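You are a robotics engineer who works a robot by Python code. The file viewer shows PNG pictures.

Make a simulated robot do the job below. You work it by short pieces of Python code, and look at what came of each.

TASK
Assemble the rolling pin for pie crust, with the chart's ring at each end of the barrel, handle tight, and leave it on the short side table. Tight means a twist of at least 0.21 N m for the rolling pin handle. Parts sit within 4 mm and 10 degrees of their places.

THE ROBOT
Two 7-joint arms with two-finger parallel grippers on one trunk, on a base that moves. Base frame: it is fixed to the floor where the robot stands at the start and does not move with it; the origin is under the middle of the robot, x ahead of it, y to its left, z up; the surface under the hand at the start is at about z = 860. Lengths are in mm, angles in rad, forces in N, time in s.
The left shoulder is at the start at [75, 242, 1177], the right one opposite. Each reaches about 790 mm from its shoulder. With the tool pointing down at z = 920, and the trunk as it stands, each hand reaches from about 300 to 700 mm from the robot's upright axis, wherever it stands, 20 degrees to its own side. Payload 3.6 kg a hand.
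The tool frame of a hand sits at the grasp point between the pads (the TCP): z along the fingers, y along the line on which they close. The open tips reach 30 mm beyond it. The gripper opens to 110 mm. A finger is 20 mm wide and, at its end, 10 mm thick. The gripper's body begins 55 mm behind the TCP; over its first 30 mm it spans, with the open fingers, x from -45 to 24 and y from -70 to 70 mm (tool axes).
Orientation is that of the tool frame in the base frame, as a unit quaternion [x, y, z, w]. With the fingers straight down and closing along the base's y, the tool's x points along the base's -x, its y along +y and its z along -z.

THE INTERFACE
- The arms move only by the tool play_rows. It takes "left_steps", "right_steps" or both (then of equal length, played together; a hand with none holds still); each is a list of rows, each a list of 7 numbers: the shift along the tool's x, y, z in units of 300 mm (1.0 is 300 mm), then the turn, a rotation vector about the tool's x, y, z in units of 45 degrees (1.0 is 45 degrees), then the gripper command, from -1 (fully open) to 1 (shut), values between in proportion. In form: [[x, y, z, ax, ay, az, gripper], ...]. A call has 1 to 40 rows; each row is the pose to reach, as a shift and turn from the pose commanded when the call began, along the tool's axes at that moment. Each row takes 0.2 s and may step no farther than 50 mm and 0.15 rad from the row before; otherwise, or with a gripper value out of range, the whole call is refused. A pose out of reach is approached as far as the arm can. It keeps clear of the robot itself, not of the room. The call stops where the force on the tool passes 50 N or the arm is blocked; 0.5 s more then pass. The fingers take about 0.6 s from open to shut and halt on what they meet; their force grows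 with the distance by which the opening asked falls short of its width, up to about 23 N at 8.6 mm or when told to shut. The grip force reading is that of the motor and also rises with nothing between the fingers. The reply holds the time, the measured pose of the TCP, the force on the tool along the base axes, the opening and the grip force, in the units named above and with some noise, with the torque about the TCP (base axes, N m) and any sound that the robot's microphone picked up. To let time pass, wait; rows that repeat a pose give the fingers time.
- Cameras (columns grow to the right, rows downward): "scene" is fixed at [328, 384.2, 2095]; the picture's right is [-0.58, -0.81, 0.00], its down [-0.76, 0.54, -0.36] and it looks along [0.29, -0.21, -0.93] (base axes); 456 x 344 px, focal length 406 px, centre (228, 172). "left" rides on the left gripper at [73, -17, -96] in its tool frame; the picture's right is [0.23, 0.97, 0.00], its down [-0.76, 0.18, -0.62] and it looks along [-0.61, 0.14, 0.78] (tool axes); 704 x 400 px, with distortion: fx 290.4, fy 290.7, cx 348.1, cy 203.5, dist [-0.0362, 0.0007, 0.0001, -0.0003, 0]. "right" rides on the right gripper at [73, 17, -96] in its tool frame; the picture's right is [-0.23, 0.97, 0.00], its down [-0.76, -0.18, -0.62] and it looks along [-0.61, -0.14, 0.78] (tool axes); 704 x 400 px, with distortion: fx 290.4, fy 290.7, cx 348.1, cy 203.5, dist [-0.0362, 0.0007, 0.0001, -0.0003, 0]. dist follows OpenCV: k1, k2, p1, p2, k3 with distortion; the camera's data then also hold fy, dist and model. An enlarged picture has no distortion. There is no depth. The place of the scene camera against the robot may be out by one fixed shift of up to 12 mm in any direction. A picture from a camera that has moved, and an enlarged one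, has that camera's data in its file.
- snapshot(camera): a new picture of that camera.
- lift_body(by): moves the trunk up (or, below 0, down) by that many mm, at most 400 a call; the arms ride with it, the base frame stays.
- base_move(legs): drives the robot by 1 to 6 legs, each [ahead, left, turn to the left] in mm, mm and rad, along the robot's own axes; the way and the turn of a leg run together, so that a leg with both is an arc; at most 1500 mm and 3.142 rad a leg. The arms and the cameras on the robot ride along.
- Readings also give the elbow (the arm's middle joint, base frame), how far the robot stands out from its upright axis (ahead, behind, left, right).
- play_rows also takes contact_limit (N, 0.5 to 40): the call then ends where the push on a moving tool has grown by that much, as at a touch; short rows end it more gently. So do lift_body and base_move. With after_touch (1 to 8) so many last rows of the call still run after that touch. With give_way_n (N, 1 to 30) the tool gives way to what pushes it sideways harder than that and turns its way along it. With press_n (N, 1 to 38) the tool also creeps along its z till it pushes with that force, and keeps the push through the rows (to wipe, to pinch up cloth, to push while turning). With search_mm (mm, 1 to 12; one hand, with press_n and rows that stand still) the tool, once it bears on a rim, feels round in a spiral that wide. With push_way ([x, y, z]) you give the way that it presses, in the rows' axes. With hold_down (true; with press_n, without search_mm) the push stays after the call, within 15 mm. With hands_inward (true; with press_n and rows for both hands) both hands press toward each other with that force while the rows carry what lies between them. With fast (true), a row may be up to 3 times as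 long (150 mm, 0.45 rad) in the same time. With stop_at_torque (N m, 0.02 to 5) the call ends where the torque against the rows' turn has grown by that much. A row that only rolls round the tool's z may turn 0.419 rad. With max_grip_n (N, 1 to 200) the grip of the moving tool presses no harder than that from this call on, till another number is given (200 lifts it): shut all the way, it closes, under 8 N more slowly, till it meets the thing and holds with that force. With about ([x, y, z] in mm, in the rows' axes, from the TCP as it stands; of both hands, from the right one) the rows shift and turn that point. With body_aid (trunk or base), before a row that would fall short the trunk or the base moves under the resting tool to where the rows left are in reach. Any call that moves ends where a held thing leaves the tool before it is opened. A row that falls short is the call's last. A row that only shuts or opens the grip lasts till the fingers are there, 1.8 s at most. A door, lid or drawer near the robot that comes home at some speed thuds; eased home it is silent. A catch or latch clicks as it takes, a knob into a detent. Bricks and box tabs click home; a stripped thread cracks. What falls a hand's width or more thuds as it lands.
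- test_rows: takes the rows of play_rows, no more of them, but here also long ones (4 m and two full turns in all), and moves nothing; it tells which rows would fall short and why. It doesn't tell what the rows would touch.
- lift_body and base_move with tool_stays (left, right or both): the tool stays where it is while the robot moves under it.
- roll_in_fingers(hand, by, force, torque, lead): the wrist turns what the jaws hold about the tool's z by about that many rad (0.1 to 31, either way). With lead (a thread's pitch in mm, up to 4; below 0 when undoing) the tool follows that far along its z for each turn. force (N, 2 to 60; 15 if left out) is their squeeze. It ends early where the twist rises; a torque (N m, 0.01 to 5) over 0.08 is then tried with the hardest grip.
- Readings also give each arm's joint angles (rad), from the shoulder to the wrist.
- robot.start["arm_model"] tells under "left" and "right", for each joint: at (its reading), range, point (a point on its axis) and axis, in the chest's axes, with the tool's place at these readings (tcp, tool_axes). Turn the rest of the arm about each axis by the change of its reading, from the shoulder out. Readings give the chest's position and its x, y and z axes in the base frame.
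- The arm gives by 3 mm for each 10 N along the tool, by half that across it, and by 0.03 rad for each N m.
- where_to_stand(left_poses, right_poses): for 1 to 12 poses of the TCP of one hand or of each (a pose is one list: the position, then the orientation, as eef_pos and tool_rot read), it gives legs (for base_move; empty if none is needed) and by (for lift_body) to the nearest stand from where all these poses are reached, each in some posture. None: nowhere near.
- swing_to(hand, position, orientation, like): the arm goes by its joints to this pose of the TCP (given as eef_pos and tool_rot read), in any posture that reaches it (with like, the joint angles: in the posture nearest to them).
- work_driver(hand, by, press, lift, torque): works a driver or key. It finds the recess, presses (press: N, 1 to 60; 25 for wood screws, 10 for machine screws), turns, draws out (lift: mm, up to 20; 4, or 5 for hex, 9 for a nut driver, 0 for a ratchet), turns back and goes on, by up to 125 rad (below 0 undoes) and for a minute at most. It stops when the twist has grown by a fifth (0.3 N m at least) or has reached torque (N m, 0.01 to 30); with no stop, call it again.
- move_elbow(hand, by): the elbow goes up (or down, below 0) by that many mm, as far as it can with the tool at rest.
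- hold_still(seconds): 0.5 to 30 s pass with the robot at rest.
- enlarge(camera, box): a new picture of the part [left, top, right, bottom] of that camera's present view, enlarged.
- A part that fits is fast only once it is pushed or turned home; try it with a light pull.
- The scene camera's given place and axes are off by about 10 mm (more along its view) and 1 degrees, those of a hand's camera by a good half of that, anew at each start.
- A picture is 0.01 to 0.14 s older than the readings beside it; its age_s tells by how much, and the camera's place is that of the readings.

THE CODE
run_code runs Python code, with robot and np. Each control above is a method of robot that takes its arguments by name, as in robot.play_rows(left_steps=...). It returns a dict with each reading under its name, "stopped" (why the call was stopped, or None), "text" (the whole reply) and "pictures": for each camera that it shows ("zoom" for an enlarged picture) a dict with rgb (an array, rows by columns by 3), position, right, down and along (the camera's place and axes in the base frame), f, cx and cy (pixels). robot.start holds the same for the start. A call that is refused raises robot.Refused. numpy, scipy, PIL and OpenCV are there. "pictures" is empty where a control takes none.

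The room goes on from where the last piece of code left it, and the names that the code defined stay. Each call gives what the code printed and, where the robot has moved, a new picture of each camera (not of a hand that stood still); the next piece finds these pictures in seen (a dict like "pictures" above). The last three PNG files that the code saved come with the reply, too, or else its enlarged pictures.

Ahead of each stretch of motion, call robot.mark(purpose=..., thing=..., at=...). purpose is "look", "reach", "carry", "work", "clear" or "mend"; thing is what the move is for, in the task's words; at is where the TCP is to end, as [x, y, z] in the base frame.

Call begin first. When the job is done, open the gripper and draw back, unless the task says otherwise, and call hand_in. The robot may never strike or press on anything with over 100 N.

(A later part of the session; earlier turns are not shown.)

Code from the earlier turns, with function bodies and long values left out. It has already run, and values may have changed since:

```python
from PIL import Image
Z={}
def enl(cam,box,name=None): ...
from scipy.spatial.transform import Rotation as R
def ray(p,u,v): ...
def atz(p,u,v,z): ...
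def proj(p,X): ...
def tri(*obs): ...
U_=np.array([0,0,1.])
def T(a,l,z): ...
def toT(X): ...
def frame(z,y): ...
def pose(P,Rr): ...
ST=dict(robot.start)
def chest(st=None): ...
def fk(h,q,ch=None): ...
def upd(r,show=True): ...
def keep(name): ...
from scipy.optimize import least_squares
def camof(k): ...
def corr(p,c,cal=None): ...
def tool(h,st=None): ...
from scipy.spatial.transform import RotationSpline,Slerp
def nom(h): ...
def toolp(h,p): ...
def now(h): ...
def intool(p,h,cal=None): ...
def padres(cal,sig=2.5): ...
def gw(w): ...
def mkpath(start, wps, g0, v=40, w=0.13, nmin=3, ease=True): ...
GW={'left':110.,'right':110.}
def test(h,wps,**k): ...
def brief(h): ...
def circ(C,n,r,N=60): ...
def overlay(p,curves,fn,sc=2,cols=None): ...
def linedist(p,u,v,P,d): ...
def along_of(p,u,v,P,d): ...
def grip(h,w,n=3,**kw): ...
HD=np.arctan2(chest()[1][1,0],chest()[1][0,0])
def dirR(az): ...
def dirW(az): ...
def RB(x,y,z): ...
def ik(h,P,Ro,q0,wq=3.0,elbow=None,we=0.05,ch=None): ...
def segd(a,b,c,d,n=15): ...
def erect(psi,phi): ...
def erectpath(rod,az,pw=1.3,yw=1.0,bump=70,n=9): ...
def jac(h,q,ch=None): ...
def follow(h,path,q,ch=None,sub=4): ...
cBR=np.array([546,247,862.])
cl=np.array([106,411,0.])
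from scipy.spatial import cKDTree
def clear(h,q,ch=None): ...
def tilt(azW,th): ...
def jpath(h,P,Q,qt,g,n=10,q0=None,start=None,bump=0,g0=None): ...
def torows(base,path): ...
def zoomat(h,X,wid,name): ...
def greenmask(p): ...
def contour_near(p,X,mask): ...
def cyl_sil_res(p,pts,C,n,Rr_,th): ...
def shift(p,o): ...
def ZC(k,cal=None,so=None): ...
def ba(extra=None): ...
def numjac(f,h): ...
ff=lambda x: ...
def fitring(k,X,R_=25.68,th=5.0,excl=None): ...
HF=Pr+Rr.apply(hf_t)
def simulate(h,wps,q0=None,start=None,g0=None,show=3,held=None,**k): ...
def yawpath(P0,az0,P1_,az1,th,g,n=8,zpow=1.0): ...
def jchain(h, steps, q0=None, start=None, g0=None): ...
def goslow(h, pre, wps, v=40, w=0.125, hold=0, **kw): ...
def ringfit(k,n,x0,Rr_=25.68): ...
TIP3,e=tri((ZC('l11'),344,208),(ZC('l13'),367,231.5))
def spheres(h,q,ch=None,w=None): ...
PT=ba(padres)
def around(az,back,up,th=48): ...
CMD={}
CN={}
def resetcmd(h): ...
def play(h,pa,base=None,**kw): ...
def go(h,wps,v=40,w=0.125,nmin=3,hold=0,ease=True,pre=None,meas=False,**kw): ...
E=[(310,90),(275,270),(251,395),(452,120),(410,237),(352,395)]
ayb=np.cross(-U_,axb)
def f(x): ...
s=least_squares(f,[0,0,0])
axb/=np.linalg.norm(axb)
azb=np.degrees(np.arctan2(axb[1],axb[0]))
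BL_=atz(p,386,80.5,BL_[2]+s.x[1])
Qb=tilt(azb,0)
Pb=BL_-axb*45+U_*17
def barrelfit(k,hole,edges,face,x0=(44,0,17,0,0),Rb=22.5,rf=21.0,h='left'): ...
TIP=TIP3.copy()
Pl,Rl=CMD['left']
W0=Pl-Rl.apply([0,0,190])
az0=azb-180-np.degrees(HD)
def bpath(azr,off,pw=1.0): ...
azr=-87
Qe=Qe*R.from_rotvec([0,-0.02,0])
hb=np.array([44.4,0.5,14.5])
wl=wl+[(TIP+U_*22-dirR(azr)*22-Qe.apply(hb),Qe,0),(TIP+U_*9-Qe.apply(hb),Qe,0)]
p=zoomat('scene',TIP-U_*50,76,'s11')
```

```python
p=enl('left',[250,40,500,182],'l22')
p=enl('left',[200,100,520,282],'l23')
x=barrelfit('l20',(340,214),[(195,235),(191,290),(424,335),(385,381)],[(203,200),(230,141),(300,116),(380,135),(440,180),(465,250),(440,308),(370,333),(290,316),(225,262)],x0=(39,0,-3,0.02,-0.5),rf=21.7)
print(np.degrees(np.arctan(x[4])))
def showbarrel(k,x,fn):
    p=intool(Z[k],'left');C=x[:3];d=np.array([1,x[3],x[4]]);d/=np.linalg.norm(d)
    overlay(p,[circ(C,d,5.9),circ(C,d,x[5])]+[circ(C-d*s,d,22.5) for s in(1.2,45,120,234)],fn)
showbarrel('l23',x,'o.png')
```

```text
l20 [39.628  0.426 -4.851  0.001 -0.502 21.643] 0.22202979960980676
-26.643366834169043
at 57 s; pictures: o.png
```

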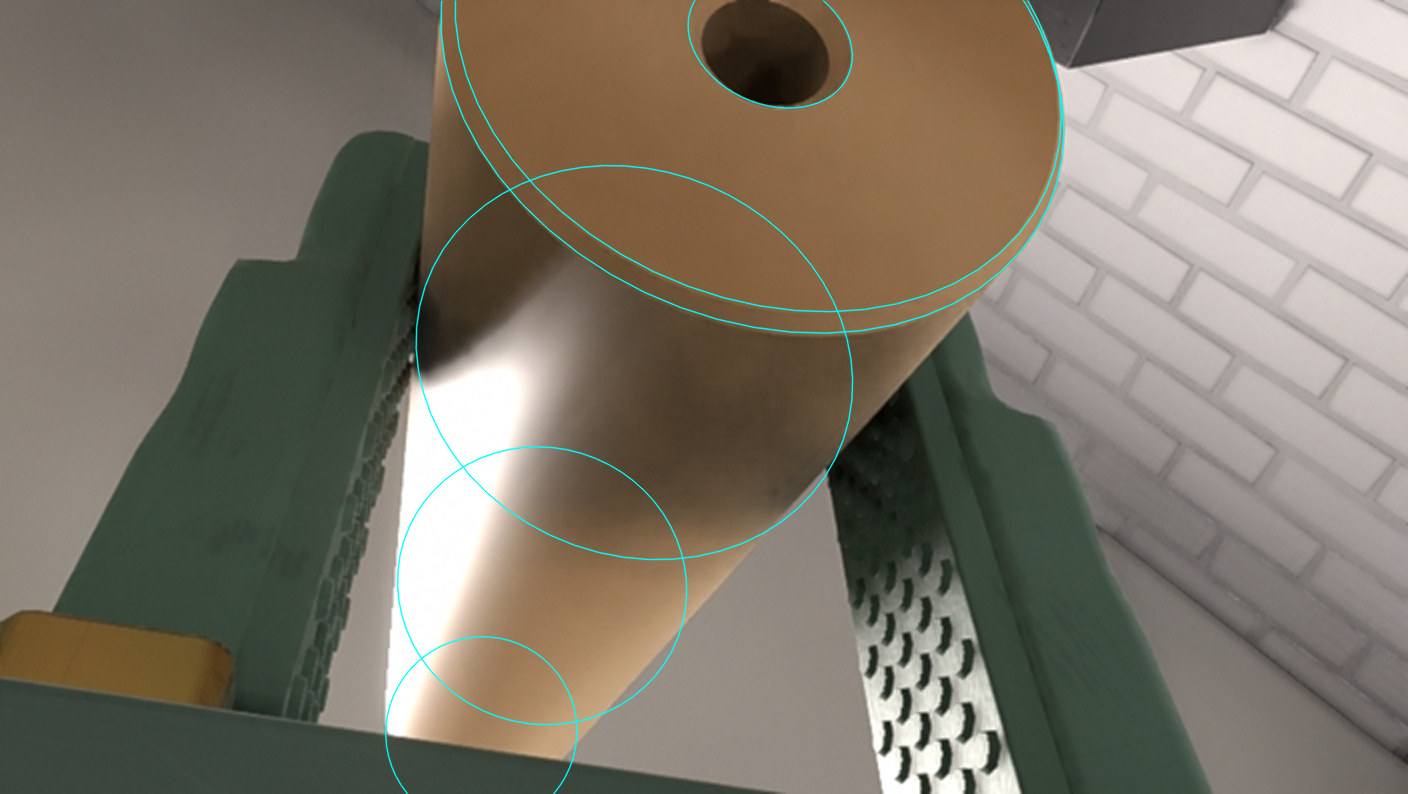

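```python
hb=x[:3].copy();db=np.array([1,x[3],x[4]]);db/=np.linalg.norm(db)
o,d=ray(ZC('l21'),388,151);Tg=TIP3+[1,-1,0];TIP=o+d*((Tg-o)@d);print(TIP,Tg)
def align(Q,dt,dw):
    a=Q.apply(dt);v=np.cross(a,dw);return R.from_rotvec(v/np.linalg.norm(v)*np.arctan2(np.linalg.norm(v),a@dw))*Q
Pl,Rl=now('left');hw=Pl+Rl.apply(hb);print(hw-TIP)
def about(C0,Q0,C1,Q1,ct,g,n=6,up=0):
    sl=Slerp([0,1],R.concatenate([Q0,Q1]))
    return [(C0+(C1-C0)*t+U_*up*np.sin(np.pi*t)-sl(t).apply(ct),sl(t),g) for t in np.linspace(0,1,n+1)[1:]]
for azr in(-75,-87,-100):
    Qi=align(erect(azr,90),db,-U_)
    wl=about(hw,Rl,TIP+U_*7,Qi,hb,0,up=5);full=wl+[(wl[-1][0]-U_*265,Qi,0)]
    pa,qs=simulate('left',full,w=0.1,v=30,show=3);test('left',full,w=0.1,v=30)
```

```text
[ 530.72  -282.681 1373.616] [ 531.804 -284.035 1374.333]
[17.912  9.    13.463]
2 [ 594. -135. 1429.] [ 1.03  0.73 -0.45  1.94  2.44 -0.86 -0.4 ] e 0.0 card 125 chart 263 wall 135 538 rod 51 arm 260
5 [ 591. -135. 1413.] [ 0.78  0.61 -0.34  2.07  2.29 -0.59 -0.58] e 0.0 card 100 chart 252 wall 169 538 rod 38 arm 218
8 [ 591. -135. 1325.] [ 0.51  0.5  -0.25  2.04  2.4  -0.77 -0.82] e 0.0 card 78 chart 242 wall 185 538 rod 16 arm 135
11 [ 591. -135. 1237.] [ 0.32  0.39 -0.2   1.93  2.52 -0.98 -1.04] e 0.0 card 64 chart 246 wall 182 538 rod 16 arm 60
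14 [ 591. -135. 1160.] [ 0.22  0.32 -0.18  1.77  2.62 -1.17 -1.2 ] e 0.0 card 59 chart 255 wall 179 538 rod 15 arm 32
15 [ 591. -135. 1153.] [ 0.22  0.32 -0.18  1.75  2.63 -1.19 -1.21] e 0.0 card 59 chart 256 wall 178 538 rod 15 arm 33
16 rows: every row is in reach
2 [ 594. -136. 1429.] [ 1.03  0.68 -0.43  1.87  2.57 -0.98 -0.44] e 0.0 card 131 chart 272 wall 139 538 rod 51 arm 259
5 [ 593. -137. 1404.] [ 0.8   0.52 -0.31  1.91  2.6  -0.9  -0.65] e 0.0 card 115 chart 272 wall 155 538 rod 31 arm 211
8 [ 593. -137. 1319.] [ 0.59  0.47 -0.27  1.88  2.66 -1.05 -0.82] e 0.0 card 93 chart 256 wall 153 538 rod 16 arm 131
11 [ 593. -137. 1234.] [ 0.44  0.41 -0.25  1.77  2.74 -1.23 -0.97] e 0.0 card 82 chart 252 wall 150 538 rod 16 arm 61
14 [ 593. -137. 1160.] [ 0.36  0.36 -0.26  1.61  2.82 -1.41 -1.1 ] e 0.0 card 77 chart 256 wall 148 538 rod 15 arm 36
15 [ 593. -137. 1153.] [ 0.35  0.36 -0.26  1.59  2.82 -1.43 -1.11] e 0.0 card 78 chart 256 wall 148 538 rod 15 arm 37
16 rows: every row is in reach
2 [ 595. -136. 1429.] [ 1.07  0.65 -0.45  1.79  2.69 -1.11 -0.44] e 0.0 card 139 chart 284 wall 133 538 rod 51 arm 262
5 [ 595. -139. 1415.] [ 0.92  0.47 -0.35  1.72  2.86 -1.18 -0.61] e 0.0 card 139 chart 300 wall 127 538 rod 39 arm 222
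8 [ 595. -139. 1326.] [ 0.71  0.41 -0.29  1.69  2.86 -1.35 -0.69] e 0.0 card 119 chart 285 wall 126 538 rod 16 arm 139
11 [ 595. -139. 1237.] [ 0.55  0.3  -0.21  1.58  2.86 -1.61 -0.72] e 0.0 card 116 chart 287 wall 125 538 rod 16 arm 66
14 [ 595. -139. 1160.] [ 0.46  0.18 -0.1   1.41  2.86 -1.9  -0.71] e 0.0 card 127 chart 306 wall 125 538 rod 15 arm 39
15 [ 595. -139. 1153.] [ 0.46  0.16 -0.08  1.39  2.86 -1.93 -0.7 ] e 0.0 card 128 chart 308 wall 126 538 rod 15 arm 40
16 rows: every row is in reach
at 57 s; pictures: scene
```

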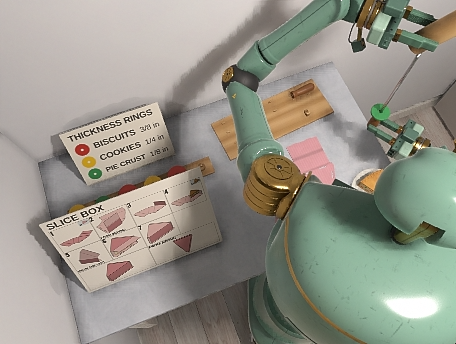

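```python
Qi=align(erect(-87,90),db,-U_)
wl=about(hw,Rl,TIP+U_*7,Qi,hb,0,up=5)
robot.mark(purpose='mend',thing='rolling pin barrel',at=[float(v) for v in wl[-1][0]])
r=go('left',wl,w=0.1,v=30,hold=1)
p=enl('left',[200,0,560,205],'l24')
p=enl('left',[300,55,450,140],'l25')
p=ZC('l25');Pl,Rl=now('left');hw=Pl+Rl.apply(hb);dw=Rl.apply(db);print(hw-TIP,dw)
overlay(p,[circ(hw,dw,5.9),circ(hw,dw,21.64),circ(TIP,U_,3),[hw,hw+dw*20]],'o.png',cols=[(0,255,255),(0,255,255),(255,0,0),(0,255,255)])
showbarrel('l24',x,'o2.png')
```

```text
stopped: None | t 58.3 | P [ 543.9 -277.4 1418.5] z [-0.798 -0.397  0.453] x [-0.408 -0.197 -0.892]
 F [-0.3, -0.1, -1.9] T [0.02, -0.08, 0.02] w 44.2 gf 22.1 q [0.838, 0.501, -0.29, 1.899, 2.557, -0.909, -0.583] elb [715.2, 2.5, 1129.7]
 extra {"left joints allow a turn about the tool's z of": [3.142, -3.84]}
 err [ 1.4 -1.1  0.3] [ 0.1   0.37 -0.1 ]
[ 1.119 -0.969  7.336] [-0.006  0.002 -1.   ]
at 58 s; pictures: scene, right, left, o.png, o2.png
```

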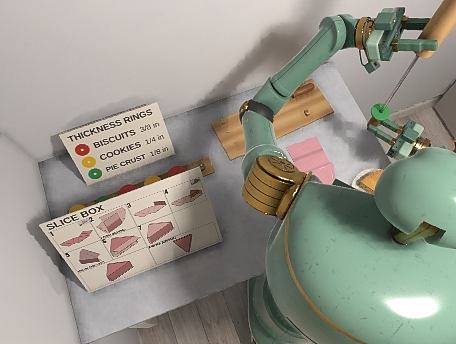

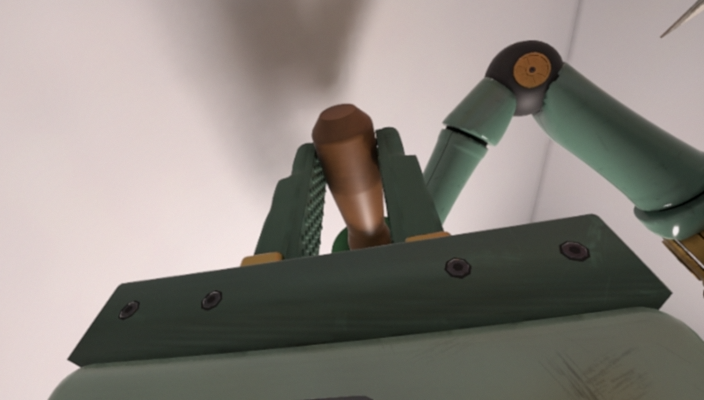

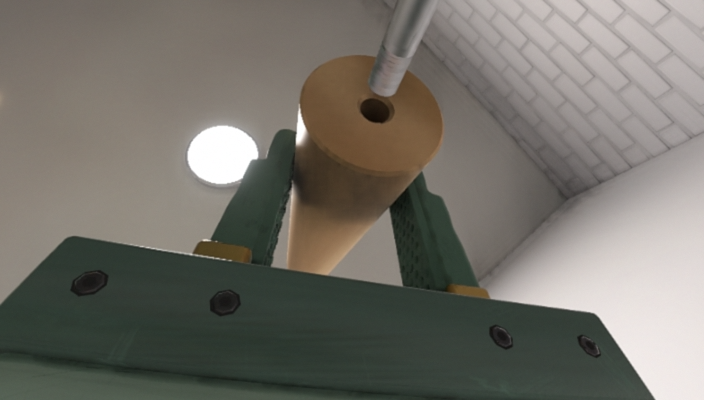

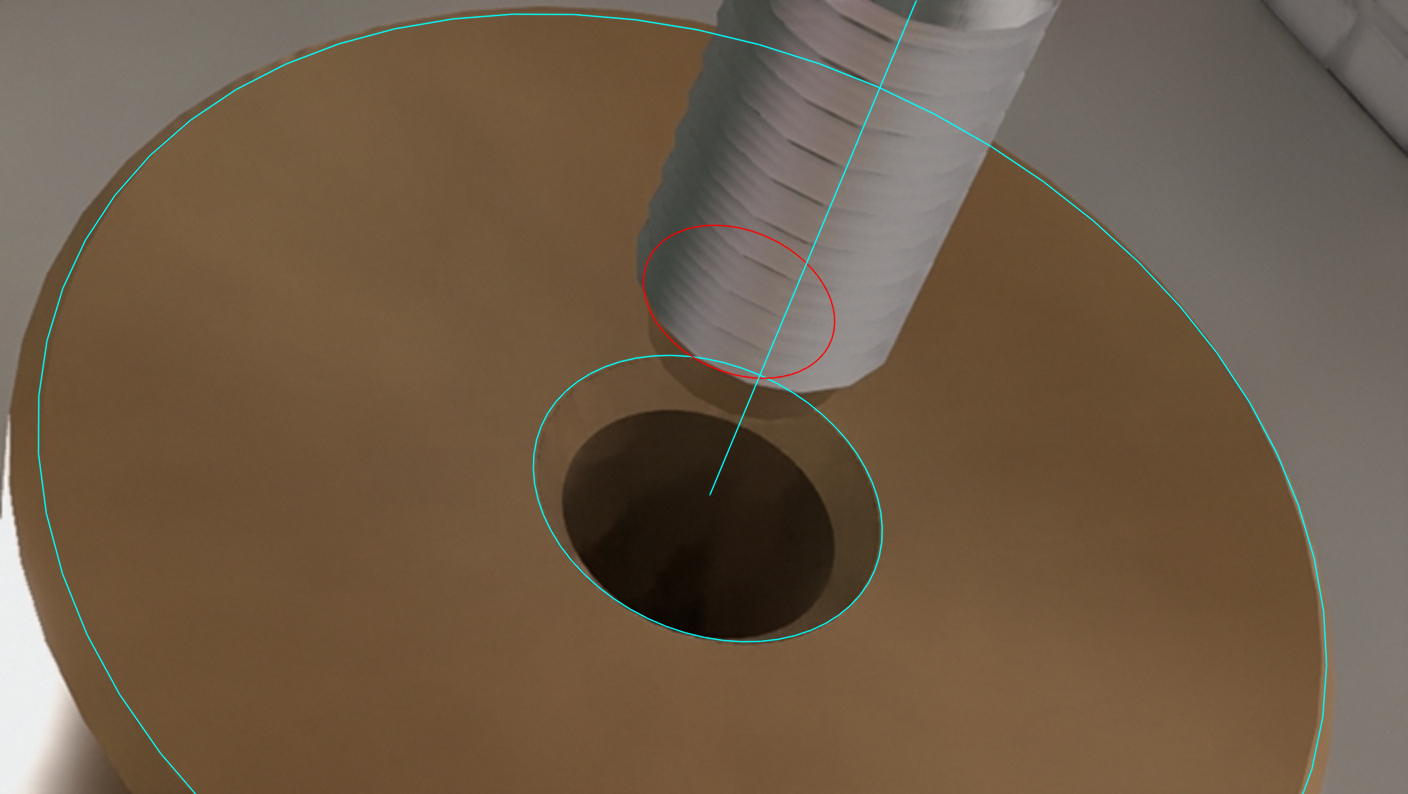

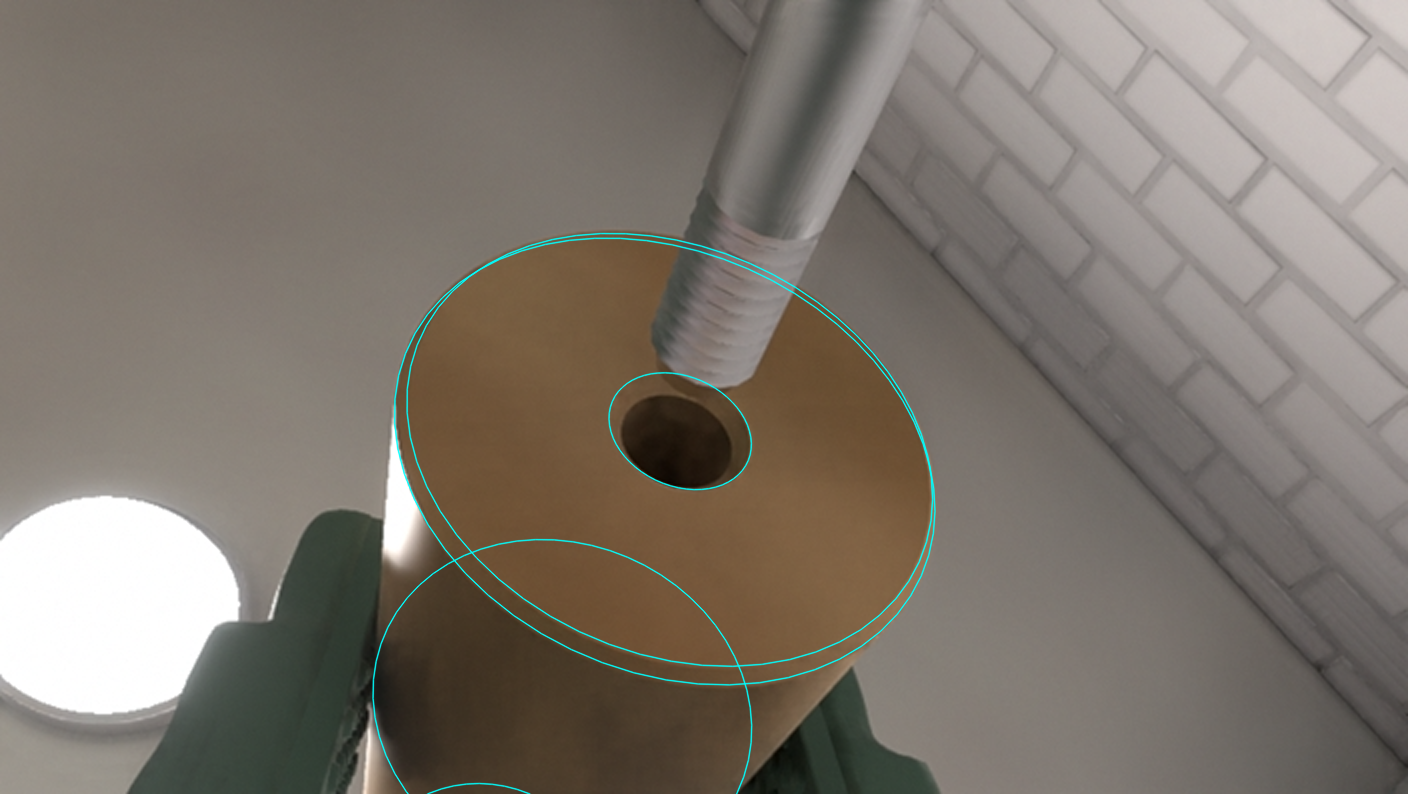

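```python
Tt,e=tri((ZC('l21'),388,151),(ZC('l25'),372,171));print(Tt,e,Tt-hw)
p=ZC('l24');E=[(382,5),(355,90),(461,5),(412,112)]
def f(y): 
    return [abs(linedist(p,u,v,np.array([y[0],y[1],1370]),U_))-4.0 for u,v in E]
s=least_squares(f,TIP[:2]);print(s.x,s.fun)
TIP=np.r_[0.6*Tt[:2]+0.4*s.x,Tt[2]] if np.linalg.norm(Tt[:2]-s.x)<2.5 else Tt
print(TIP-hw)
off=(TIP-hw)*[1,1,0]
robot.mark(purpose='carry',thing='rolling pin barrel',at=[float(v) for v in Pl+off-U_*263])
r=go('left',[(Pl+off-U_*4,Rl,0),(Pl+off-U_*35,Rl,0)],v=5,meas=True,contact_limit=4)
p=enl('left',[200,0,560,205],'l26');showbarrel('l26',x,'o2.png');print(ST['right_force'],ST['right_wrist_torque'])
```

```text
[ 532.472 -281.738 1373.278] [0.2, 0.2] [ 0.633  1.912 -7.675]
[ 529.624 -284.523] [ 0.165 -0.175 -0.119  0.108]
[ 0.633  1.912 -7.675]
stopped: None | t 60.7 | P [ 544.2 -275.2 1383. ] z [-0.8   -0.397  0.45 ] x [-0.405 -0.196 -0.893]
 F [0.8, -0.5, -2.3] T [0.02, -0.05, 0.01] w 44.2 gf 22.0 q [0.735, 0.482, -0.262, 1.908, 2.58, -0.965, -0.644] elb [705.7, 18.5, 1107.3]
 extra {"left joints allow a turn about the tool's z of": [3.142, -3.84]}
 err [-0.4  0.2 -0.4] [ 0.05 -0.16 -0.04]
[0.0, -0.5, -0.6] [0.01, -0.08, 0.01]
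at 61 s; pictures: scene, right, left, o2.png
```

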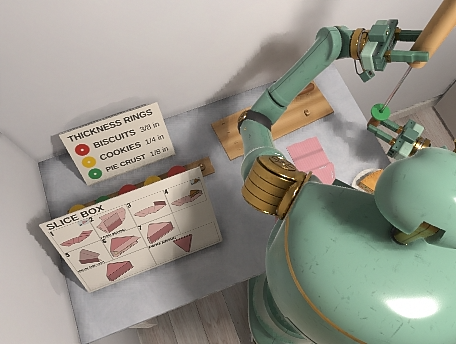

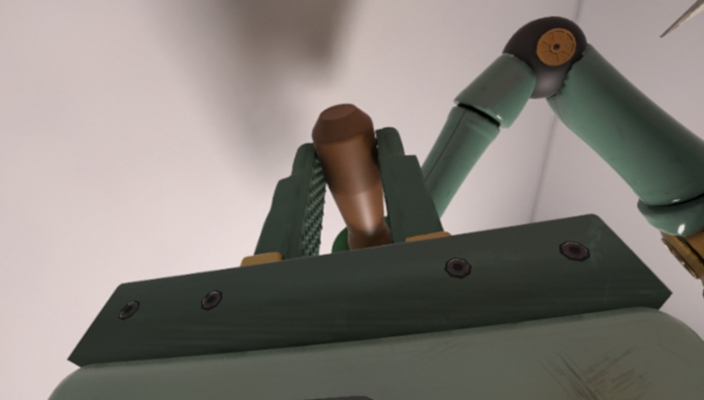

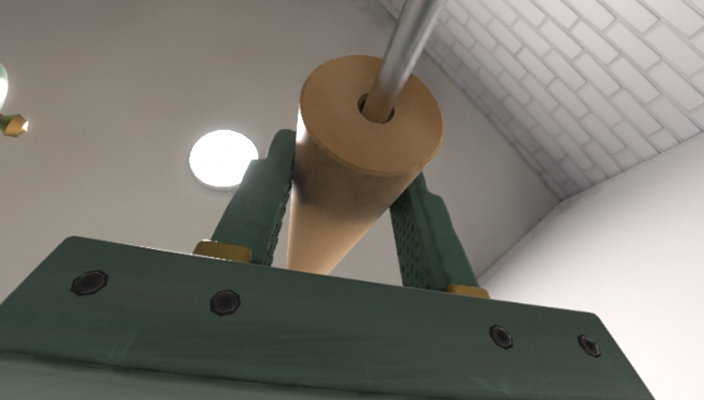

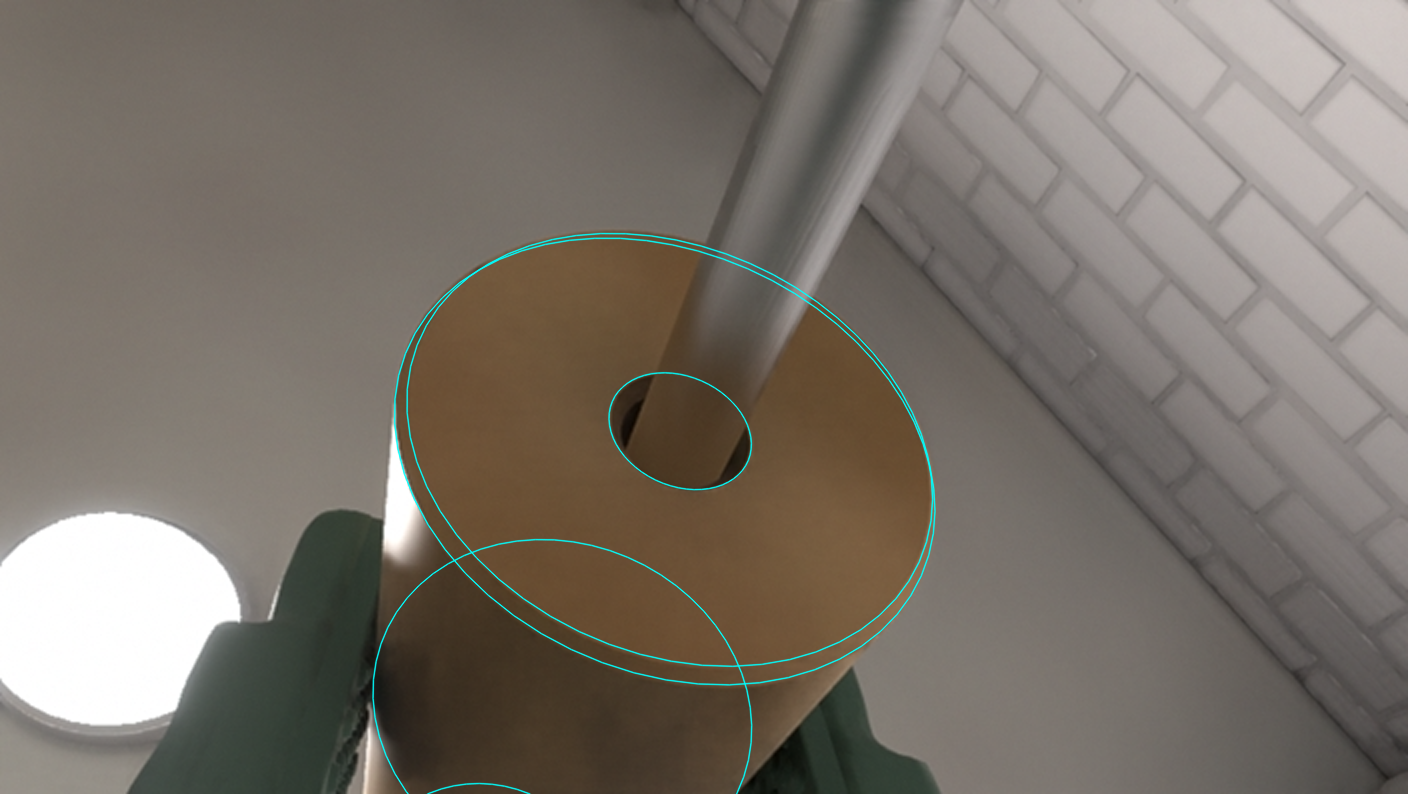

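```python
Pl,Rl=now('left');hw=Pl+Rl.apply(hb);tg=np.array([532.3,-283.3,1115.]);print(hw)
r=go('left',[(Pl+tg-hw,Rl,0)],v=8,meas=True,contact_limit=5)
p=enl('left',[200,0,560,205],'l27');showbarrel('l27',x,'o2.png');print(ST['right_force'],ST['right_wrist_torque'])
Pl,Rl=now('left');print(Pl+Rl.apply(hb),now('right')[0])
p=zoomat('scene',TIP-U_*100,110,'s12');Image.fromarray(p['rgb']).save('s.png')
```

```text
[ 532.202 -281.47  1345.466]
stopped: None | t 70.4 | P [ 545.1 -277.1 1154.1] z [-0.802 -0.396  0.448] x [-0.402 -0.199 -0.894]
 F [-0.9, 0.0, -1.0] T [-0.08, 0.15, -0.01] w 44.2 gf 21.9 q [0.339, 0.251, -0.138, 1.58, 2.73, -1.541, -0.974] elb [610.1, 71.6, 1024.4]
 extra {"left joints allow a turn about the tool's z of": [2.094, -4.014]}
 err [ 0.8 -0.   1.5] [-0.18 -0.25 -0.02]
[0.2, -0.2, -3.0] [0.12, 0.01, -0.03]
[ 533.281 -283.437 1116.476] [ 511.295 -292.746 1049.493]
at 70 s; pictures: scene, right, left, o2.png, s.png
```

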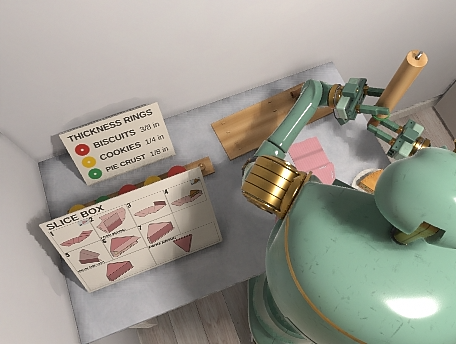

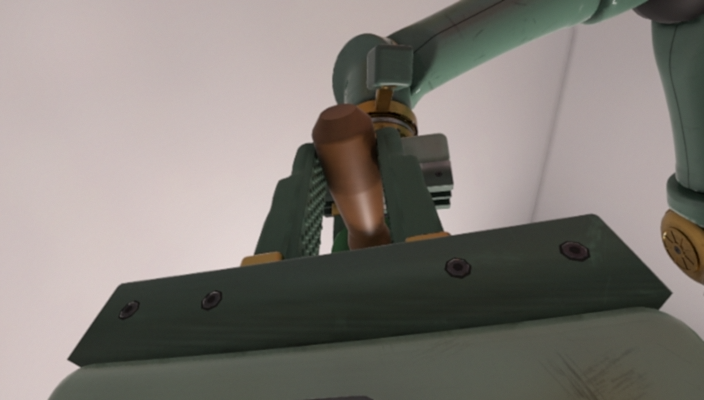

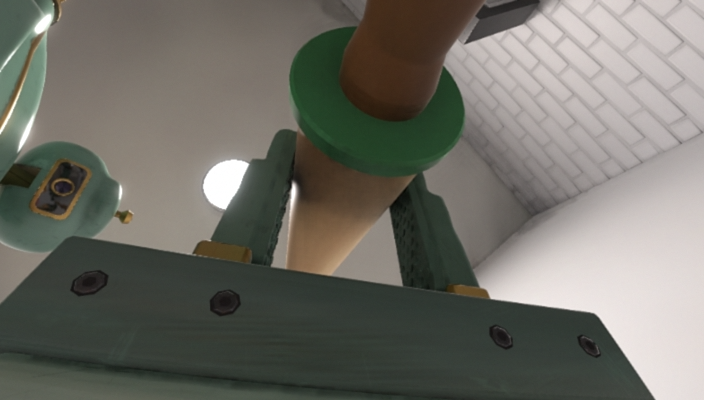

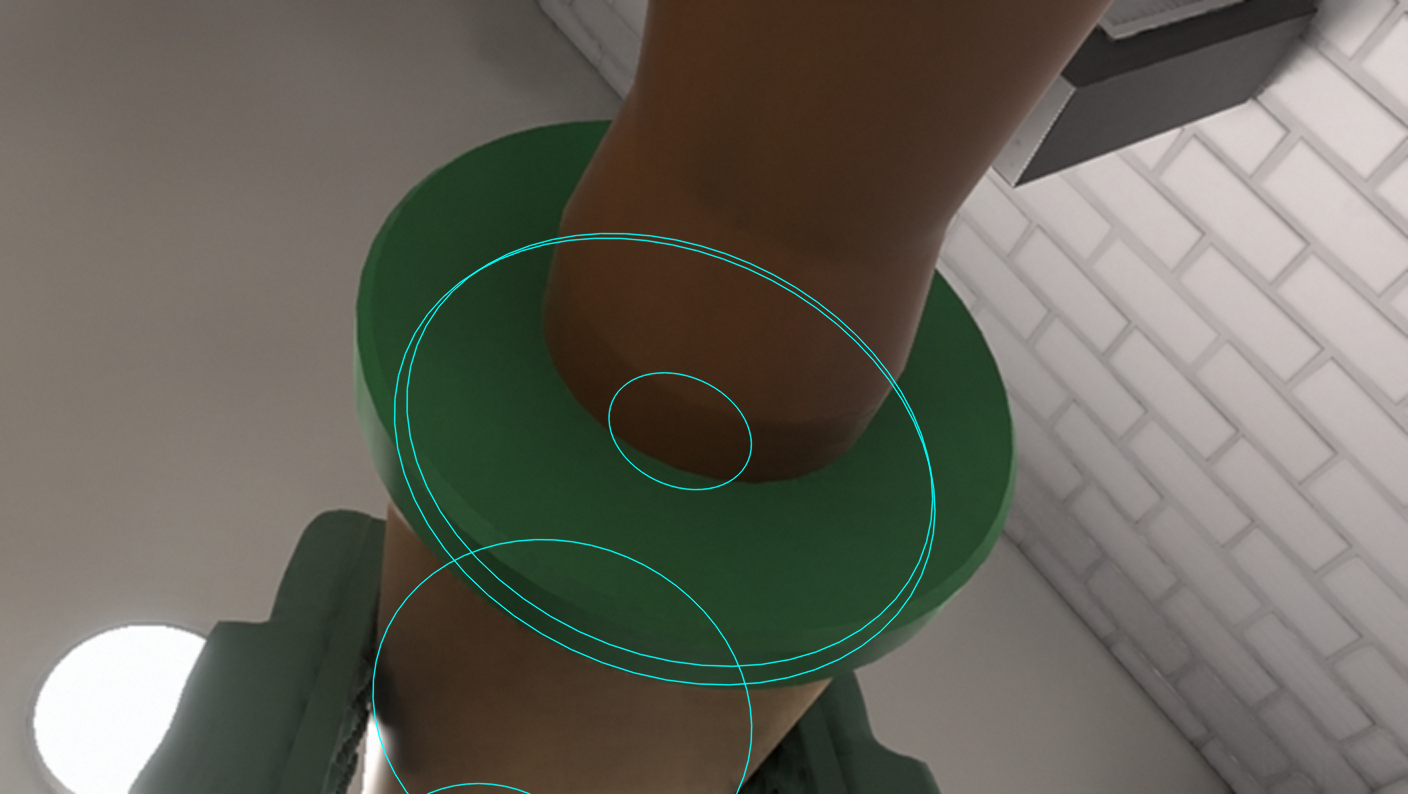

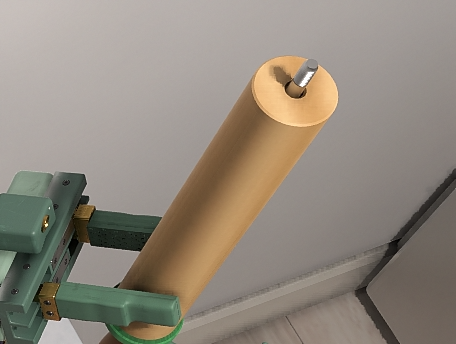

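```python
robot.mark(purpose='clear',thing='rolling pin barrel',at=[float(v) for v in Pl-dirR(-87)*60])
r=grip('left',70,1);resetcmd('left')
p=zoomat('scene',TIP-U_*100,110,'s13');Image.fromarray(p['rgb']).save('s.png')
C2=np.array([855.5,483.8,879.8])
for az,th in((76,0),(112,18),(120,22)):
    Q2=tilt(az,th);P2=C2-Q2.apply([0,0,22])
    for q3 in(-2.0,-2.3,-2.5):
        q,e=ik('left',P2,Q2,np.array([1.3,1.9,q3,1.3,1.0,-1.0,-0.5]),0.3)
        print(az,th,q.round(2),round(e,1),toT(fk('left',q)[2][3]).round(),clear('left',q))
```

```text
stopped: None | t 71.0 | P [ 544.8 -276.5 1153.7] z [-0.801 -0.397  0.449] x [-0.403 -0.198 -0.894]
 F [0.1, 0.9, -0.8] T [0.0, -0.02, -0.03] w 70.2 gf 0.0 q [0.335, 0.251, -0.136, 1.58, 2.731, -1.543, -0.974] elb [614.7, 71.5, 1025.7]
 extra {'left_mean force': [-0.28, -0.2, -0.25], 'right_mean force': [0.32, 0.23, -3.6], "left joints allow a turn about the tool's z of": [2.094, -4.014]}
76 0 [ 0.4   1.58 -2.57  1.14  0.82  0.9  -0.23] 0.0 [ 687.  466. 1289.] {'card': (18, 'wrist'), 'chart': (25, 'finger'), 'wall': (135, 'hand'), 'lwall': (73, 'hand')}
76 0 [ 0.4   1.58 -2.57  1.14  0.82  0.9  -0.23] 0.0 [ 687.  466. 1289.] {'card': (18, 'wrist'), 'chart': (25, 'finger'), 'wall': (135, 'hand'), 'lwall': (73, 'hand')}
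76 0 [ 1.89  2.47 -2.21  1.14  1.92 -1.24 -1.58] 0.0 [ 487.  563. 1233.] {'card': (-26, 'fore'), 'chart': (25, 'finger'), 'wall': (135, 'hand'), 'lwall': (73, 'hand')}
112 18 [ 0.98  1.8  -2.57  1.24  2.71 -0.55 -1.14] 0.0 [ 658.  496. 1324.] {'card': (56, 'fore'), 'chart': (33, 'finger'), 'wall': (122, 'wrist'), 'lwall': (134, 'hand')}
112 18 [ 1.71  2.25 -2.42  1.24  1.81 -1.15 -0.59] 0.0 [ 545.  558. 1274.] {'card': (8, 'fore'), 'chart': (33, 'finger'), 'wall': (122, 'wrist'), 'lwall': (134, 'hand')}
112 18 [ 1.68  2.23 -2.44  1.24  1.83 -1.12 -0.6 ] 0.0 [ 550.  557. 1278.] {'card': (11, 'fore'), 'chart': (33, 'finger'), 'wall': (122, 'wrist'), 'lwall': (134, 'hand')}
120 22 [ 0.94  1.74 -2.57  1.17  2.76 -0.65 -0.96] 0.0 [ 670.  484. 1313.] {'card': (68, 'fore'), 'chart': (36, 'finger'), 'wall': (105, 'wrist'), 'lwall': (136, 'finger')}
120 22 [ 1.74  2.18 -2.47  1.17  1.86 -1.24 -0.43] 0.0 [ 563.  551. 1269.] {'card': (18, 'fore'), 'chart': (36, 'finger'), 'wall': (106, 'wrist'), 'lwall': (136, 'finger')}
120 22 [ 1.71  2.17 -2.49  1.17  1.89 -1.21 -0.44] 0.0 [ 568.  549. 1273.] {'card': (20, 'fore'), 'chart': (36, 'finger'), 'wall': (106, 'wrist'), 'lwall': (136, 'finger')}
at 71 s; pictures: scene, right, left, s.png
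```

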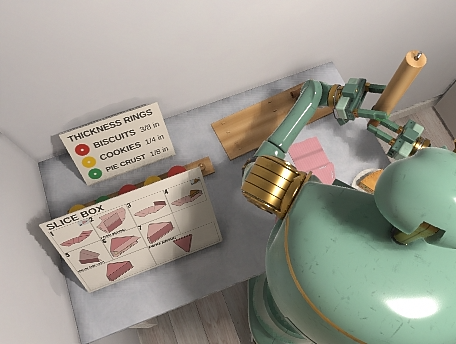

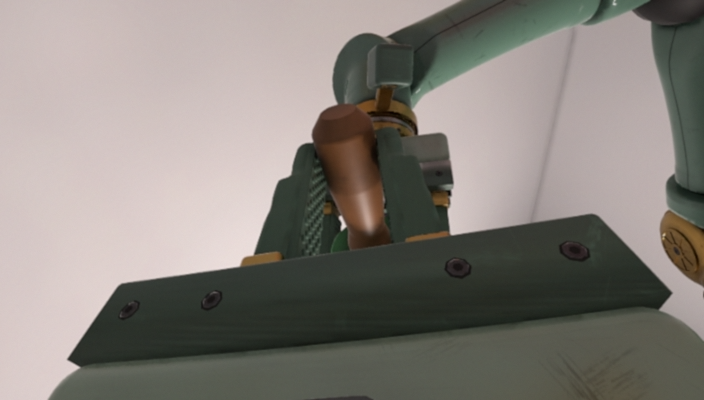

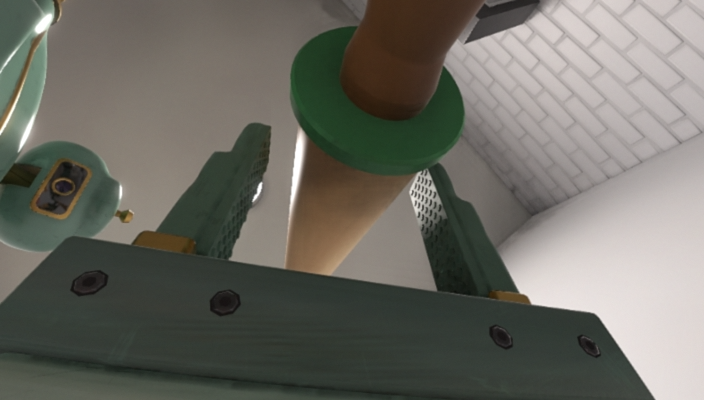

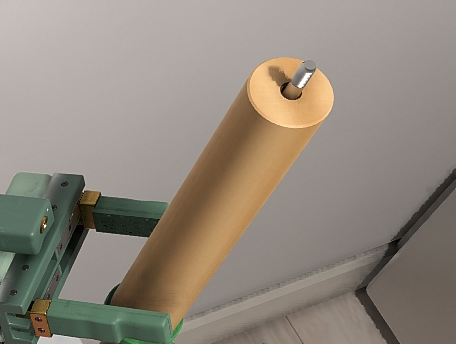

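```python
def ikfix(h,P,Ro,q0,j,val,ch=None):
    Rt=Ro.as_matrix()
    def f(q):
        Pq,Rq,pts,_=fk(h,q,ch);return np.r_[Pq-P,200*R.from_matrix(Rq@Rt.T).as_rotvec(),100*(q[j]-val)]
    s=least_squares(f,q0,method='lm');return s.x,np.linalg.norm(s.fun)
for az,th in((120,22),(130,30),(140,30),(166,20)):
    Q2=tilt(az,th);P2=C2-Q2.apply([0,0,22]);q=np.array([1.74,2.18,-2.47,1.17,1.86,-1.24,-0.43])
    for v in(2.0,1.7,1.4,1.1,0.8,0.5):
        q,e=ikfix('left',P2,Q2,q,0,v);c=clear('left',q)
        print(az,th,q.round(2),round(e,1),toT(fk('left',q)[2][3]).round(),c['card'],c['chart'],c['wall'])
```

```text
120 22 [ 2.    2.36 -2.28  1.17  1.62 -1.56 -0.38] 0.0 [ 524.  551. 1217.] (-16, 'fore') (36, 'finger') (105, 'wrist')
120 22 [ 1.7   2.16 -2.49  1.17  1.9  -1.2  -0.44] 0.0 [ 570.  549. 1275.] (21, 'fore') (36, 'finger') (106, 'wrist')
120 22 [ 1.4   1.94 -2.63  1.17  2.24 -0.88 -0.62] 0.0 [ 622.  523. 1307.] (49, 'fore') (36, 'finger') (110, 'wrist')
120 22 [ 1.1   1.79 -2.63  1.17  2.61 -0.7  -0.85] 0.0 [ 659.  495. 1314.] (64, 'fore') (36, 'finger') (108, 'wrist')
120 22 [ 0.8   1.71 -2.48  1.17  2.87 -0.63 -1.03] 0.0 [ 677.  477. 1312.] (71, 'fore') (36, 'finger') (104, 'wrist')
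120 22 [ 0.5   1.67 -2.27  1.17  3.03 -0.61 -1.14] 0.0 [ 686.  468. 1309.] (72, 'hand') (36, 'finger') (101, 'wrist')
130 30 [ 2.    2.18 -2.49  1.01  1.8  -1.59 -0.19] 0.0 [ 573.  538. 1228.] (6, 'fore') (36, 'hand') (76, 'wrist')
130 30 [ 1.7   1.93 -2.77  1.01  2.21 -1.21 -0.34] 0.0 [ 626.  519. 1275.] (49, 'fore') (36, 'hand') (79, 'wrist')
130 30 [ 1.4   1.67 -2.99  1.01  2.75 -0.93 -0.64] 0.0 [ 677.  476. 1287.] (76, 'fore') (36, 'hand') (77, 'wrist')
130 30 [ 1.1   1.59 -2.84  1.01  2.97 -0.87 -0.77] 0.0 [ 691.  461. 1284.] (82, 'fore') (36, 'hand') (74, 'wrist')
130 30 [ 0.8   1.58 -2.57  1.01  3.   -0.87 -0.78] 0.0 [ 693.  458. 1283.] (83, 'fore') (36, 'hand') (74, 'wrist')
130 30 [ 0.5   1.58 -2.27  1.01  3.01 -0.87 -0.79] 0.0 [ 693.  458. 1283.] (83, 'fore') (36, 'hand') (73, 'wrist')
140 30 [ 2.    2.08 -2.65  0.86  2.05 -1.55 -0.16] 0.0 [ 599.  527. 1235.] (21, 'fore') (34, 'hand') (71, 'wrist')
140 30 [ 1.71  1.75 -3.14  0.9   2.72 -1.12 -0.46] 3.1 [ 661.  491. 1275.] (68, 'fore') (37, 'hand') (69, 'wrist')
140 30 [ 1.41  1.61 -3.14  0.97  3.06 -0.97 -0.66] 8.6 [ 687.  465. 1283.] (80, 'hand') (41, 'hand') (69, 'wrist')
140 30 [ 1.09  1.45 -3.14  0.94  3.52 -0.97 -0.88] 6.4 [ 707.  435. 1264.] (82, 'hand') (39, 'hand') (62, 'wrist')
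140 30 [ 0.8   1.43 -2.88  0.86  3.57 -1.04 -0.87] 0.0 [ 703.  438. 1253.] (83, 'fore') (34, 'hand') (58, 'wrist')
140 30 [ 0.5   1.49 -2.43  0.86  3.36 -1.04 -0.77] 0.0 [ 695.  450. 1261.] (81, 'fore') (34, 'hand') (60, 'wrist')
166 20 [ 2.    2.13 -2.57  0.73  2.26 -1.53  0.01] 0.0 [ 585.  533. 1231.] (14, 'fore') (45, 'hand') (90, 'wrist')
166 20 [ 1.72  1.84 -3.14  0.8   3.03 -1.17 -0.32] 4.6 [ 639.  508. 1273.] (53, 'fore') (49, 'hand') (86, 'wrist')
166 20 [ 1.43  1.72 -3.14  0.92  3.34 -1.03 -0.5 ] 13.7 [ 664.  490. 1289.] (63, 'hand') (55, 'hand') (88, 'wrist')
166 20 [ 1.09  1.55 -3.14  0.96  3.81 -1.03 -0.72] 17.0 [ 693.  458. 1280.] (62, 'hand') (56, 'hand') (84, 'wrist')
166 20 [ 0.77  1.39 -3.14  0.9   4.26 -1.19 -0.81] 12.0 [ 703.  436. 1247.] (67, 'hand') (52, 'hand') (79, 'wrist')
166 20 [ 0.49  1.28 -3.14  0.77  4.61 -1.39 -0.77] 2.5 [ 695.  434. 1215.] (56, 'upper') (47, 'hand') (75, 'wrist')
at 71 s; pictures: none, as the robot has not moved
```

```python
for az,th in((76,10),(90,10),(110,10),(130,10),(76,20),(90,20),(100,20),(76,30),(90,30),(100,30),(110,30),(90,40),(100,40),(110,40),(120,40),(100,48),(110,48)):
    Q2=tilt(az,th);P2=C2-Q2.apply([0,0,22])
    for v in(1.0,0.6):
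        q,e=ikfix('left',P2,Q2,np.array([v,1.75,-2.4,1.25,2.6,-0.6,-1.0]),0,v);c=clear('left',q)
        print(az,th,q.round(2),round(e,1),toT(fk('left',q)[2][3]).round(),c['card'],c['chart'],c['wall'])
print('struts',[toT(atz(ZC('r9'),u,v,863)).round() for u,v in((292,39),(685,61),(153,53))])
o,d1=ray(ZC('r6'),277,129);o,d2_=ray(ZC('r6'),436,172);n=np.cross(d1,d2_);o2,d3=ray(ZC('r9'),400,0);print(toT(o2+d3*((o-o2)@n)/(d3@n)))
```

```text
76 10 [ 1.    1.88 -2.62  1.32  3.16 -0.34 -2.34] 0.0 [ 641.  508. 1336.] (29, 'fore') (25, 'finger') (135, 'hand')
76 10 [ 0.6   1.74 -2.46  1.32  3.92 -0.41 -2.87] 0.0 [ 675.  479. 1327.] (31, 'wrist') (25, 'finger') (135, 'hand')
90 10 [ 1.    1.86 -2.63  1.28  3.12 -0.41 -2.  ] 0.0 [ 645.  505. 1333.] (36, 'fore') (27, 'finger') (132, 'hand')
90 10 [ 0.6   1.73 -2.46  1.28  3.77 -0.45 -2.45] 0.0 [ 676.  478. 1324.] (39, 'wrist') (27, 'finger') (132, 'hand')
110 10 [ 1.    1.82 -2.66  1.22  3.2  -0.53 -1.65] 0.0 [ 653.  499. 1325.] (46, 'fore') (32, 'finger') (130, 'wrist')
110 10 [ 0.6   1.7  -2.48  1.21  3.7  -0.56 -1.96] 0.0 [ 679.  475. 1316.] (49, 'wrist') (32, 'finger') (125, 'wrist')
130 10 [ 1.    1.75 -2.76  1.13  3.43 -0.66 -1.38] 0.0 [ 664.  490. 1313.] (53, 'fore') (41, 'finger') (119, 'wrist')
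130 10 [ 0.6   1.65 -2.54  1.13  3.78 -0.7  -1.58] 0.0 [ 683.  471. 1304.] (54, 'hand') (41, 'finger') (116, 'wrist')
76 20 [ 1.    1.91 -2.52  1.44  1.81 -0.27 -1.08] 0.0 [ 636.  511. 1342.] (27, 'fore') (25, 'finger') (135, 'hand')
76 20 [ 0.6   1.79 -2.33  1.44  2.63 -0.09 -1.8 ] 0.0 [ 671.  482. 1338.] (34, 'fore') (25, 'finger') (135, 'hand')
90 20 [ 1.    1.88 -2.51  1.38  2.12 -0.39 -1.08] 0.0 [ 643.  506. 1336.] (41, 'fore') (27, 'finger') (129, 'hand')
90 20 [ 0.6   1.77 -2.31  1.38  2.66 -0.25 -1.51] 0.0 [ 674.  479. 1333.] (48, 'fore') (27, 'finger') (129, 'hand')
100 20 [ 1.    1.85 -2.52  1.32  2.33 -0.47 -1.05] 0.0 [ 650.  502. 1331.] (49, 'fore') (29, 'finger') (126, 'hand')
100 20 [ 0.6   1.75 -2.31  1.32  2.78 -0.36 -1.4 ] 0.0 [ 677.  477. 1328.] (57, 'fore') (29, 'finger') (126, 'hand')
76 30 [ 1.    1.88 -2.48  1.53  1.2  -0.48 -0.34] 0.0 [ 643.  506. 1337.] (26, 'fore') (25, 'finger') (135, 'hand')
76 30 [ 0.6   1.78 -2.26  1.53  1.1  -0.32 -0.15] 0.0 [ 674.  479. 1335.] (33, 'wrist') (25, 'finger') (135, 'hand')
90 30 [ 1.    1.84 -2.46  1.43  1.64 -0.56 -0.49] 0.0 [ 652.  500. 1330.] (43, 'fore') (27, 'finger') (125, 'wrist')
90 30 [ 0.6   1.75 -2.22  1.43  1.75 -0.4  -0.53] 0.0 [ 678.  476. 1329.] (51, 'fore') (27, 'finger') (125, 'hand')
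100 30 [ 1.    1.8  -2.47  1.35  1.94 -0.63 -0.56] 0.0 [ 660.  494. 1323.] (56, 'fore') (29, 'finger') (113, 'wrist')
100 30 [ 0.6   1.73 -2.22  1.35  2.1  -0.5  -0.67] 0.0 [ 681.  473. 1322.] (63, 'fore') (29, 'finger') (115, 'wrist')
110 30 [ 1.    1.75 -2.51  1.25  2.23 -0.7  -0.63] 0.0 [ 669.  486. 1313.] (66, 'fore') (32, 'finger') (102, 'wrist')
110 30 [ 0.6   1.69 -2.24  1.25  2.41 -0.61 -0.75] 0.0 [ 685.  469. 1312.] (73, 'fore') (32, 'finger') (105, 'wrist')
90 40 [ 1.    1.76 -2.46  1.45  1.5  -0.76 -0.18] 0.0 [ 668.  487. 1315.] (48, 'fore') (27, 'finger') (114, 'wrist')
90 40 [ 0.6   1.7  -2.17  1.45  1.54 -0.66 -0.18] 0.0 [ 685.  469. 1315.] (55, 'fore') (27, 'finger') (114, 'wrist')
100 40 [ 1.    1.72 -2.47  1.34  1.81 -0.8  -0.29] 0.0 [ 676.  479. 1307.] (62, 'fore') (28, 'hand') (96, 'wrist')
100 40 [ 0.6   1.67 -2.16  1.34  1.88 -0.72 -0.33] 0.0 [ 688.  465. 1306.] (67, 'fore') (28, 'hand') (97, 'wrist')
110 40 [ 1.    1.65 -2.53  1.21  2.15 -0.85 -0.4 ] 0.0 [ 686.  468. 1295.] (74, 'fore') (24, 'hand') (81, 'wrist')
110 40 [ 0.6   1.63 -2.19  1.21  2.21 -0.81 -0.44] 0.0 [ 692.  460. 1295.] (77, 'fore') (24, 'hand') (82, 'wrist')
120 40 [ 1.    1.56 -2.66  1.06  2.56 -0.91 -0.53] 0.0 [ 697.  452. 1278.] (83, 'fore') (22, 'hand') (70, 'wrist')
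120 40 [ 0.6   1.56 -2.25  1.06  2.55 -0.92 -0.53] 0.0 [ 696.  453. 1278.] (83, 'fore') (22, 'hand') (70, 'wrist')
100 48 [ 1.    1.62 -2.51  1.3   1.82 -0.93 -0.16] 0.0 [ 691.  461. 1289.] (67, 'fore') (20, 'hand') (86, 'wrist')
100 48 [ 0.6   1.6  -2.14  1.3   1.84 -0.9  -0.17] 0.0 [ 695.  456. 1288.] (69, 'fore') (20, 'hand') (86, 'wrist')
110 48 [ 1.    1.54 -2.6   1.15  2.19 -0.96 -0.31] 0.0 [ 701.  446. 1274.] (79, 'fore') (15, 'hand') (68, 'wrist')
110 48 [ 0.6   1.55 -2.17  1.15  2.17 -0.98 -0.29] 0.0 [ 699.  449. 1275.] (78, 'fore') (15, 'hand') (68, 'wrist')
struts [array([650., 451., 863.]), array([653., 701., 863.]), array([660., 368., 863.])]
[629.392 452.196 938.765]
at 71 s; pictures: none, as the robot has not moved
```

```python
STR=np.array([T(652-(652-590)*s,l,863+(1075-863)*s) for l in(451,701) for s in np.linspace(0,1,25)])
CARD=np.array([cBR+(PT['cardTR']-cBR)*s+cl*t for s in np.linspace(0,1,25) for t in np.linspace(0,1,35)])
KC=cKDTree(np.r_[CARD,STR])
Q2=tilt(102,32);P2=C2-Q2.apply([0,0,22]);pre2=P2+U_*55-dirW(102)*10
Pl,Rl=now('left');back=Pl-dirR(-87)*55+U_*8
via=(T(745,260,1030),tilt(125,15))
wl=jchain('left',[('l',back,Rl,72),('j',via[0],via[1],70,[0.9,1.5,-1.6,1.9,2.0,-1.4,0.0]),('j',pre2,Q2,68,[0.7,1.8,-2.2,1.45,2.1,-0.7,-0.5])])
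pa,qs=simulate('left',wl+[(P2,Q2,66)],show=2);test('left',wl+[(P2,Q2,66)])
```

```text
1 [ 631. -108. 1161.] [ 0.33  0.34 -0.09  1.57  2.84 -1.61 -0.93] e 0.0 card 76 chart 256 wall 113 537 rod 46 arm 82
3 [ 625. -100. 1157.] [ 0.37  0.47 -0.16  1.61  2.8  -1.61 -0.78] e 0.0 card 62 chart 235 wall 103 537 rod 35 arm 94
5 [ 615.  -95. 1144.] [ 0.43  0.58 -0.27  1.66  2.73 -1.61 -0.61] e 0.0 card 52 chart 221 wall 102 532 rod 23 arm 71
7 [ 613.  -83. 1126.] [ 0.48  0.7  -0.37  1.71  2.66 -1.62 -0.43] e 0.0 card 43 chart 210 wall 103 519 rod 25 arm 50
9 [ 618.  -65. 1105.] [ 0.52  0.81 -0.46  1.75  2.59 -1.64 -0.25] e 0.0 card 39 chart 202 wall 103 503 rod 46 arm 40
11 [ 630.  -40. 1083.] [ 0.56  0.92 -0.54  1.8   2.52 -1.66 -0.07] e 0.0 card 42 chart 198 wall 98 485 rod 81 arm 65
13 [ 648.  -10. 1064.] [ 0.58  1.03 -0.61  1.84  2.45 -1.69  0.11] e 0.0 card 49 chart 198 wall 93 465 rod 128 arm 111
15 [ 669.   27. 1047.] [ 0.59  1.15 -0.66  1.89  2.39 -1.71  0.28] e 0.0 card 60 chart 205 wall 87 442 rod 169 arm 144
17 [ 692.   70. 1036.] [ 0.57  1.27 -0.7   1.94  2.33 -1.71  0.45] e 0.0 card 76 chart 221 wall 82 417 rod 209 arm 185
19 [ 713.  117. 1029.] [ 0.54  1.41 -0.73  1.98  2.26 -1.69  0.6 ] e 0.0 card 97 chart 243 wall 76 392 rod 249 arm 231
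21 [ 730.  168. 1027.] [ 0.49  1.56 -0.77  2.03  2.2  -1.63  0.73] e 0.0 card 124 chart 230 wall 73 370 rod 285 arm 270
23 [ 741.  221. 1028.] [ 0.44  1.73 -0.83  2.08  2.14 -1.52  0.84] e 0.0 card 119 chart 182 wall 74 354 rod 325 arm 307
25 [ 746.  277. 1016.] [ 0.41  1.85 -0.97  2.07  2.09 -1.38  0.83] e 0.0 card 87 chart 129 wall 71 346 rod 371 arm 350
27 [746. 341. 971.] [ 0.39  1.85 -1.18  1.94  2.08 -1.21  0.51] e 0.0 card 70 chart 66 wall 59 343 rod 373 arm 373
29 [744. 413. 942.] [ 0.37  1.85 -1.37  1.81  2.08 -1.05  0.22] e 0.0 card 81 chart 39 wall 61 340 rod 373 arm 373
31 [739. 490. 930.] [ 0.35  1.86 -1.54  1.71  2.07 -0.9  -0.05] e 0.0 card 52 chart 34 wall 70 319 rod 373 arm 373
33 [732. 568. 932.] [ 0.35  1.87 -1.71  1.6   2.07 -0.77 -0.3 ] e 0.0 card 79 chart 39 wall 84 242 rod 373 arm 373
35 [724. 643. 950.] [ 0.36  1.88 -1.88  1.51  2.09 -0.65 -0.54] e 0.0 card 64 chart 56 wall 100 169 rod 373 arm 373
37 [719. 666. 907.] [ 0.38  1.72 -2.02  1.36  2.15 -0.53 -0.64] e 0.0 card 41 chart 34 wall 108 147 rod 373 arm 373
38 [718. 666. 898.] [ 0.38  1.69 -2.03  1.33  2.16 -0.52 -0.65] e 0.0 card 39 chart 29 wall 109 147 rod 373 arm 373
39 rows: every row is in reach
at 71 s; pictures: scene
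```

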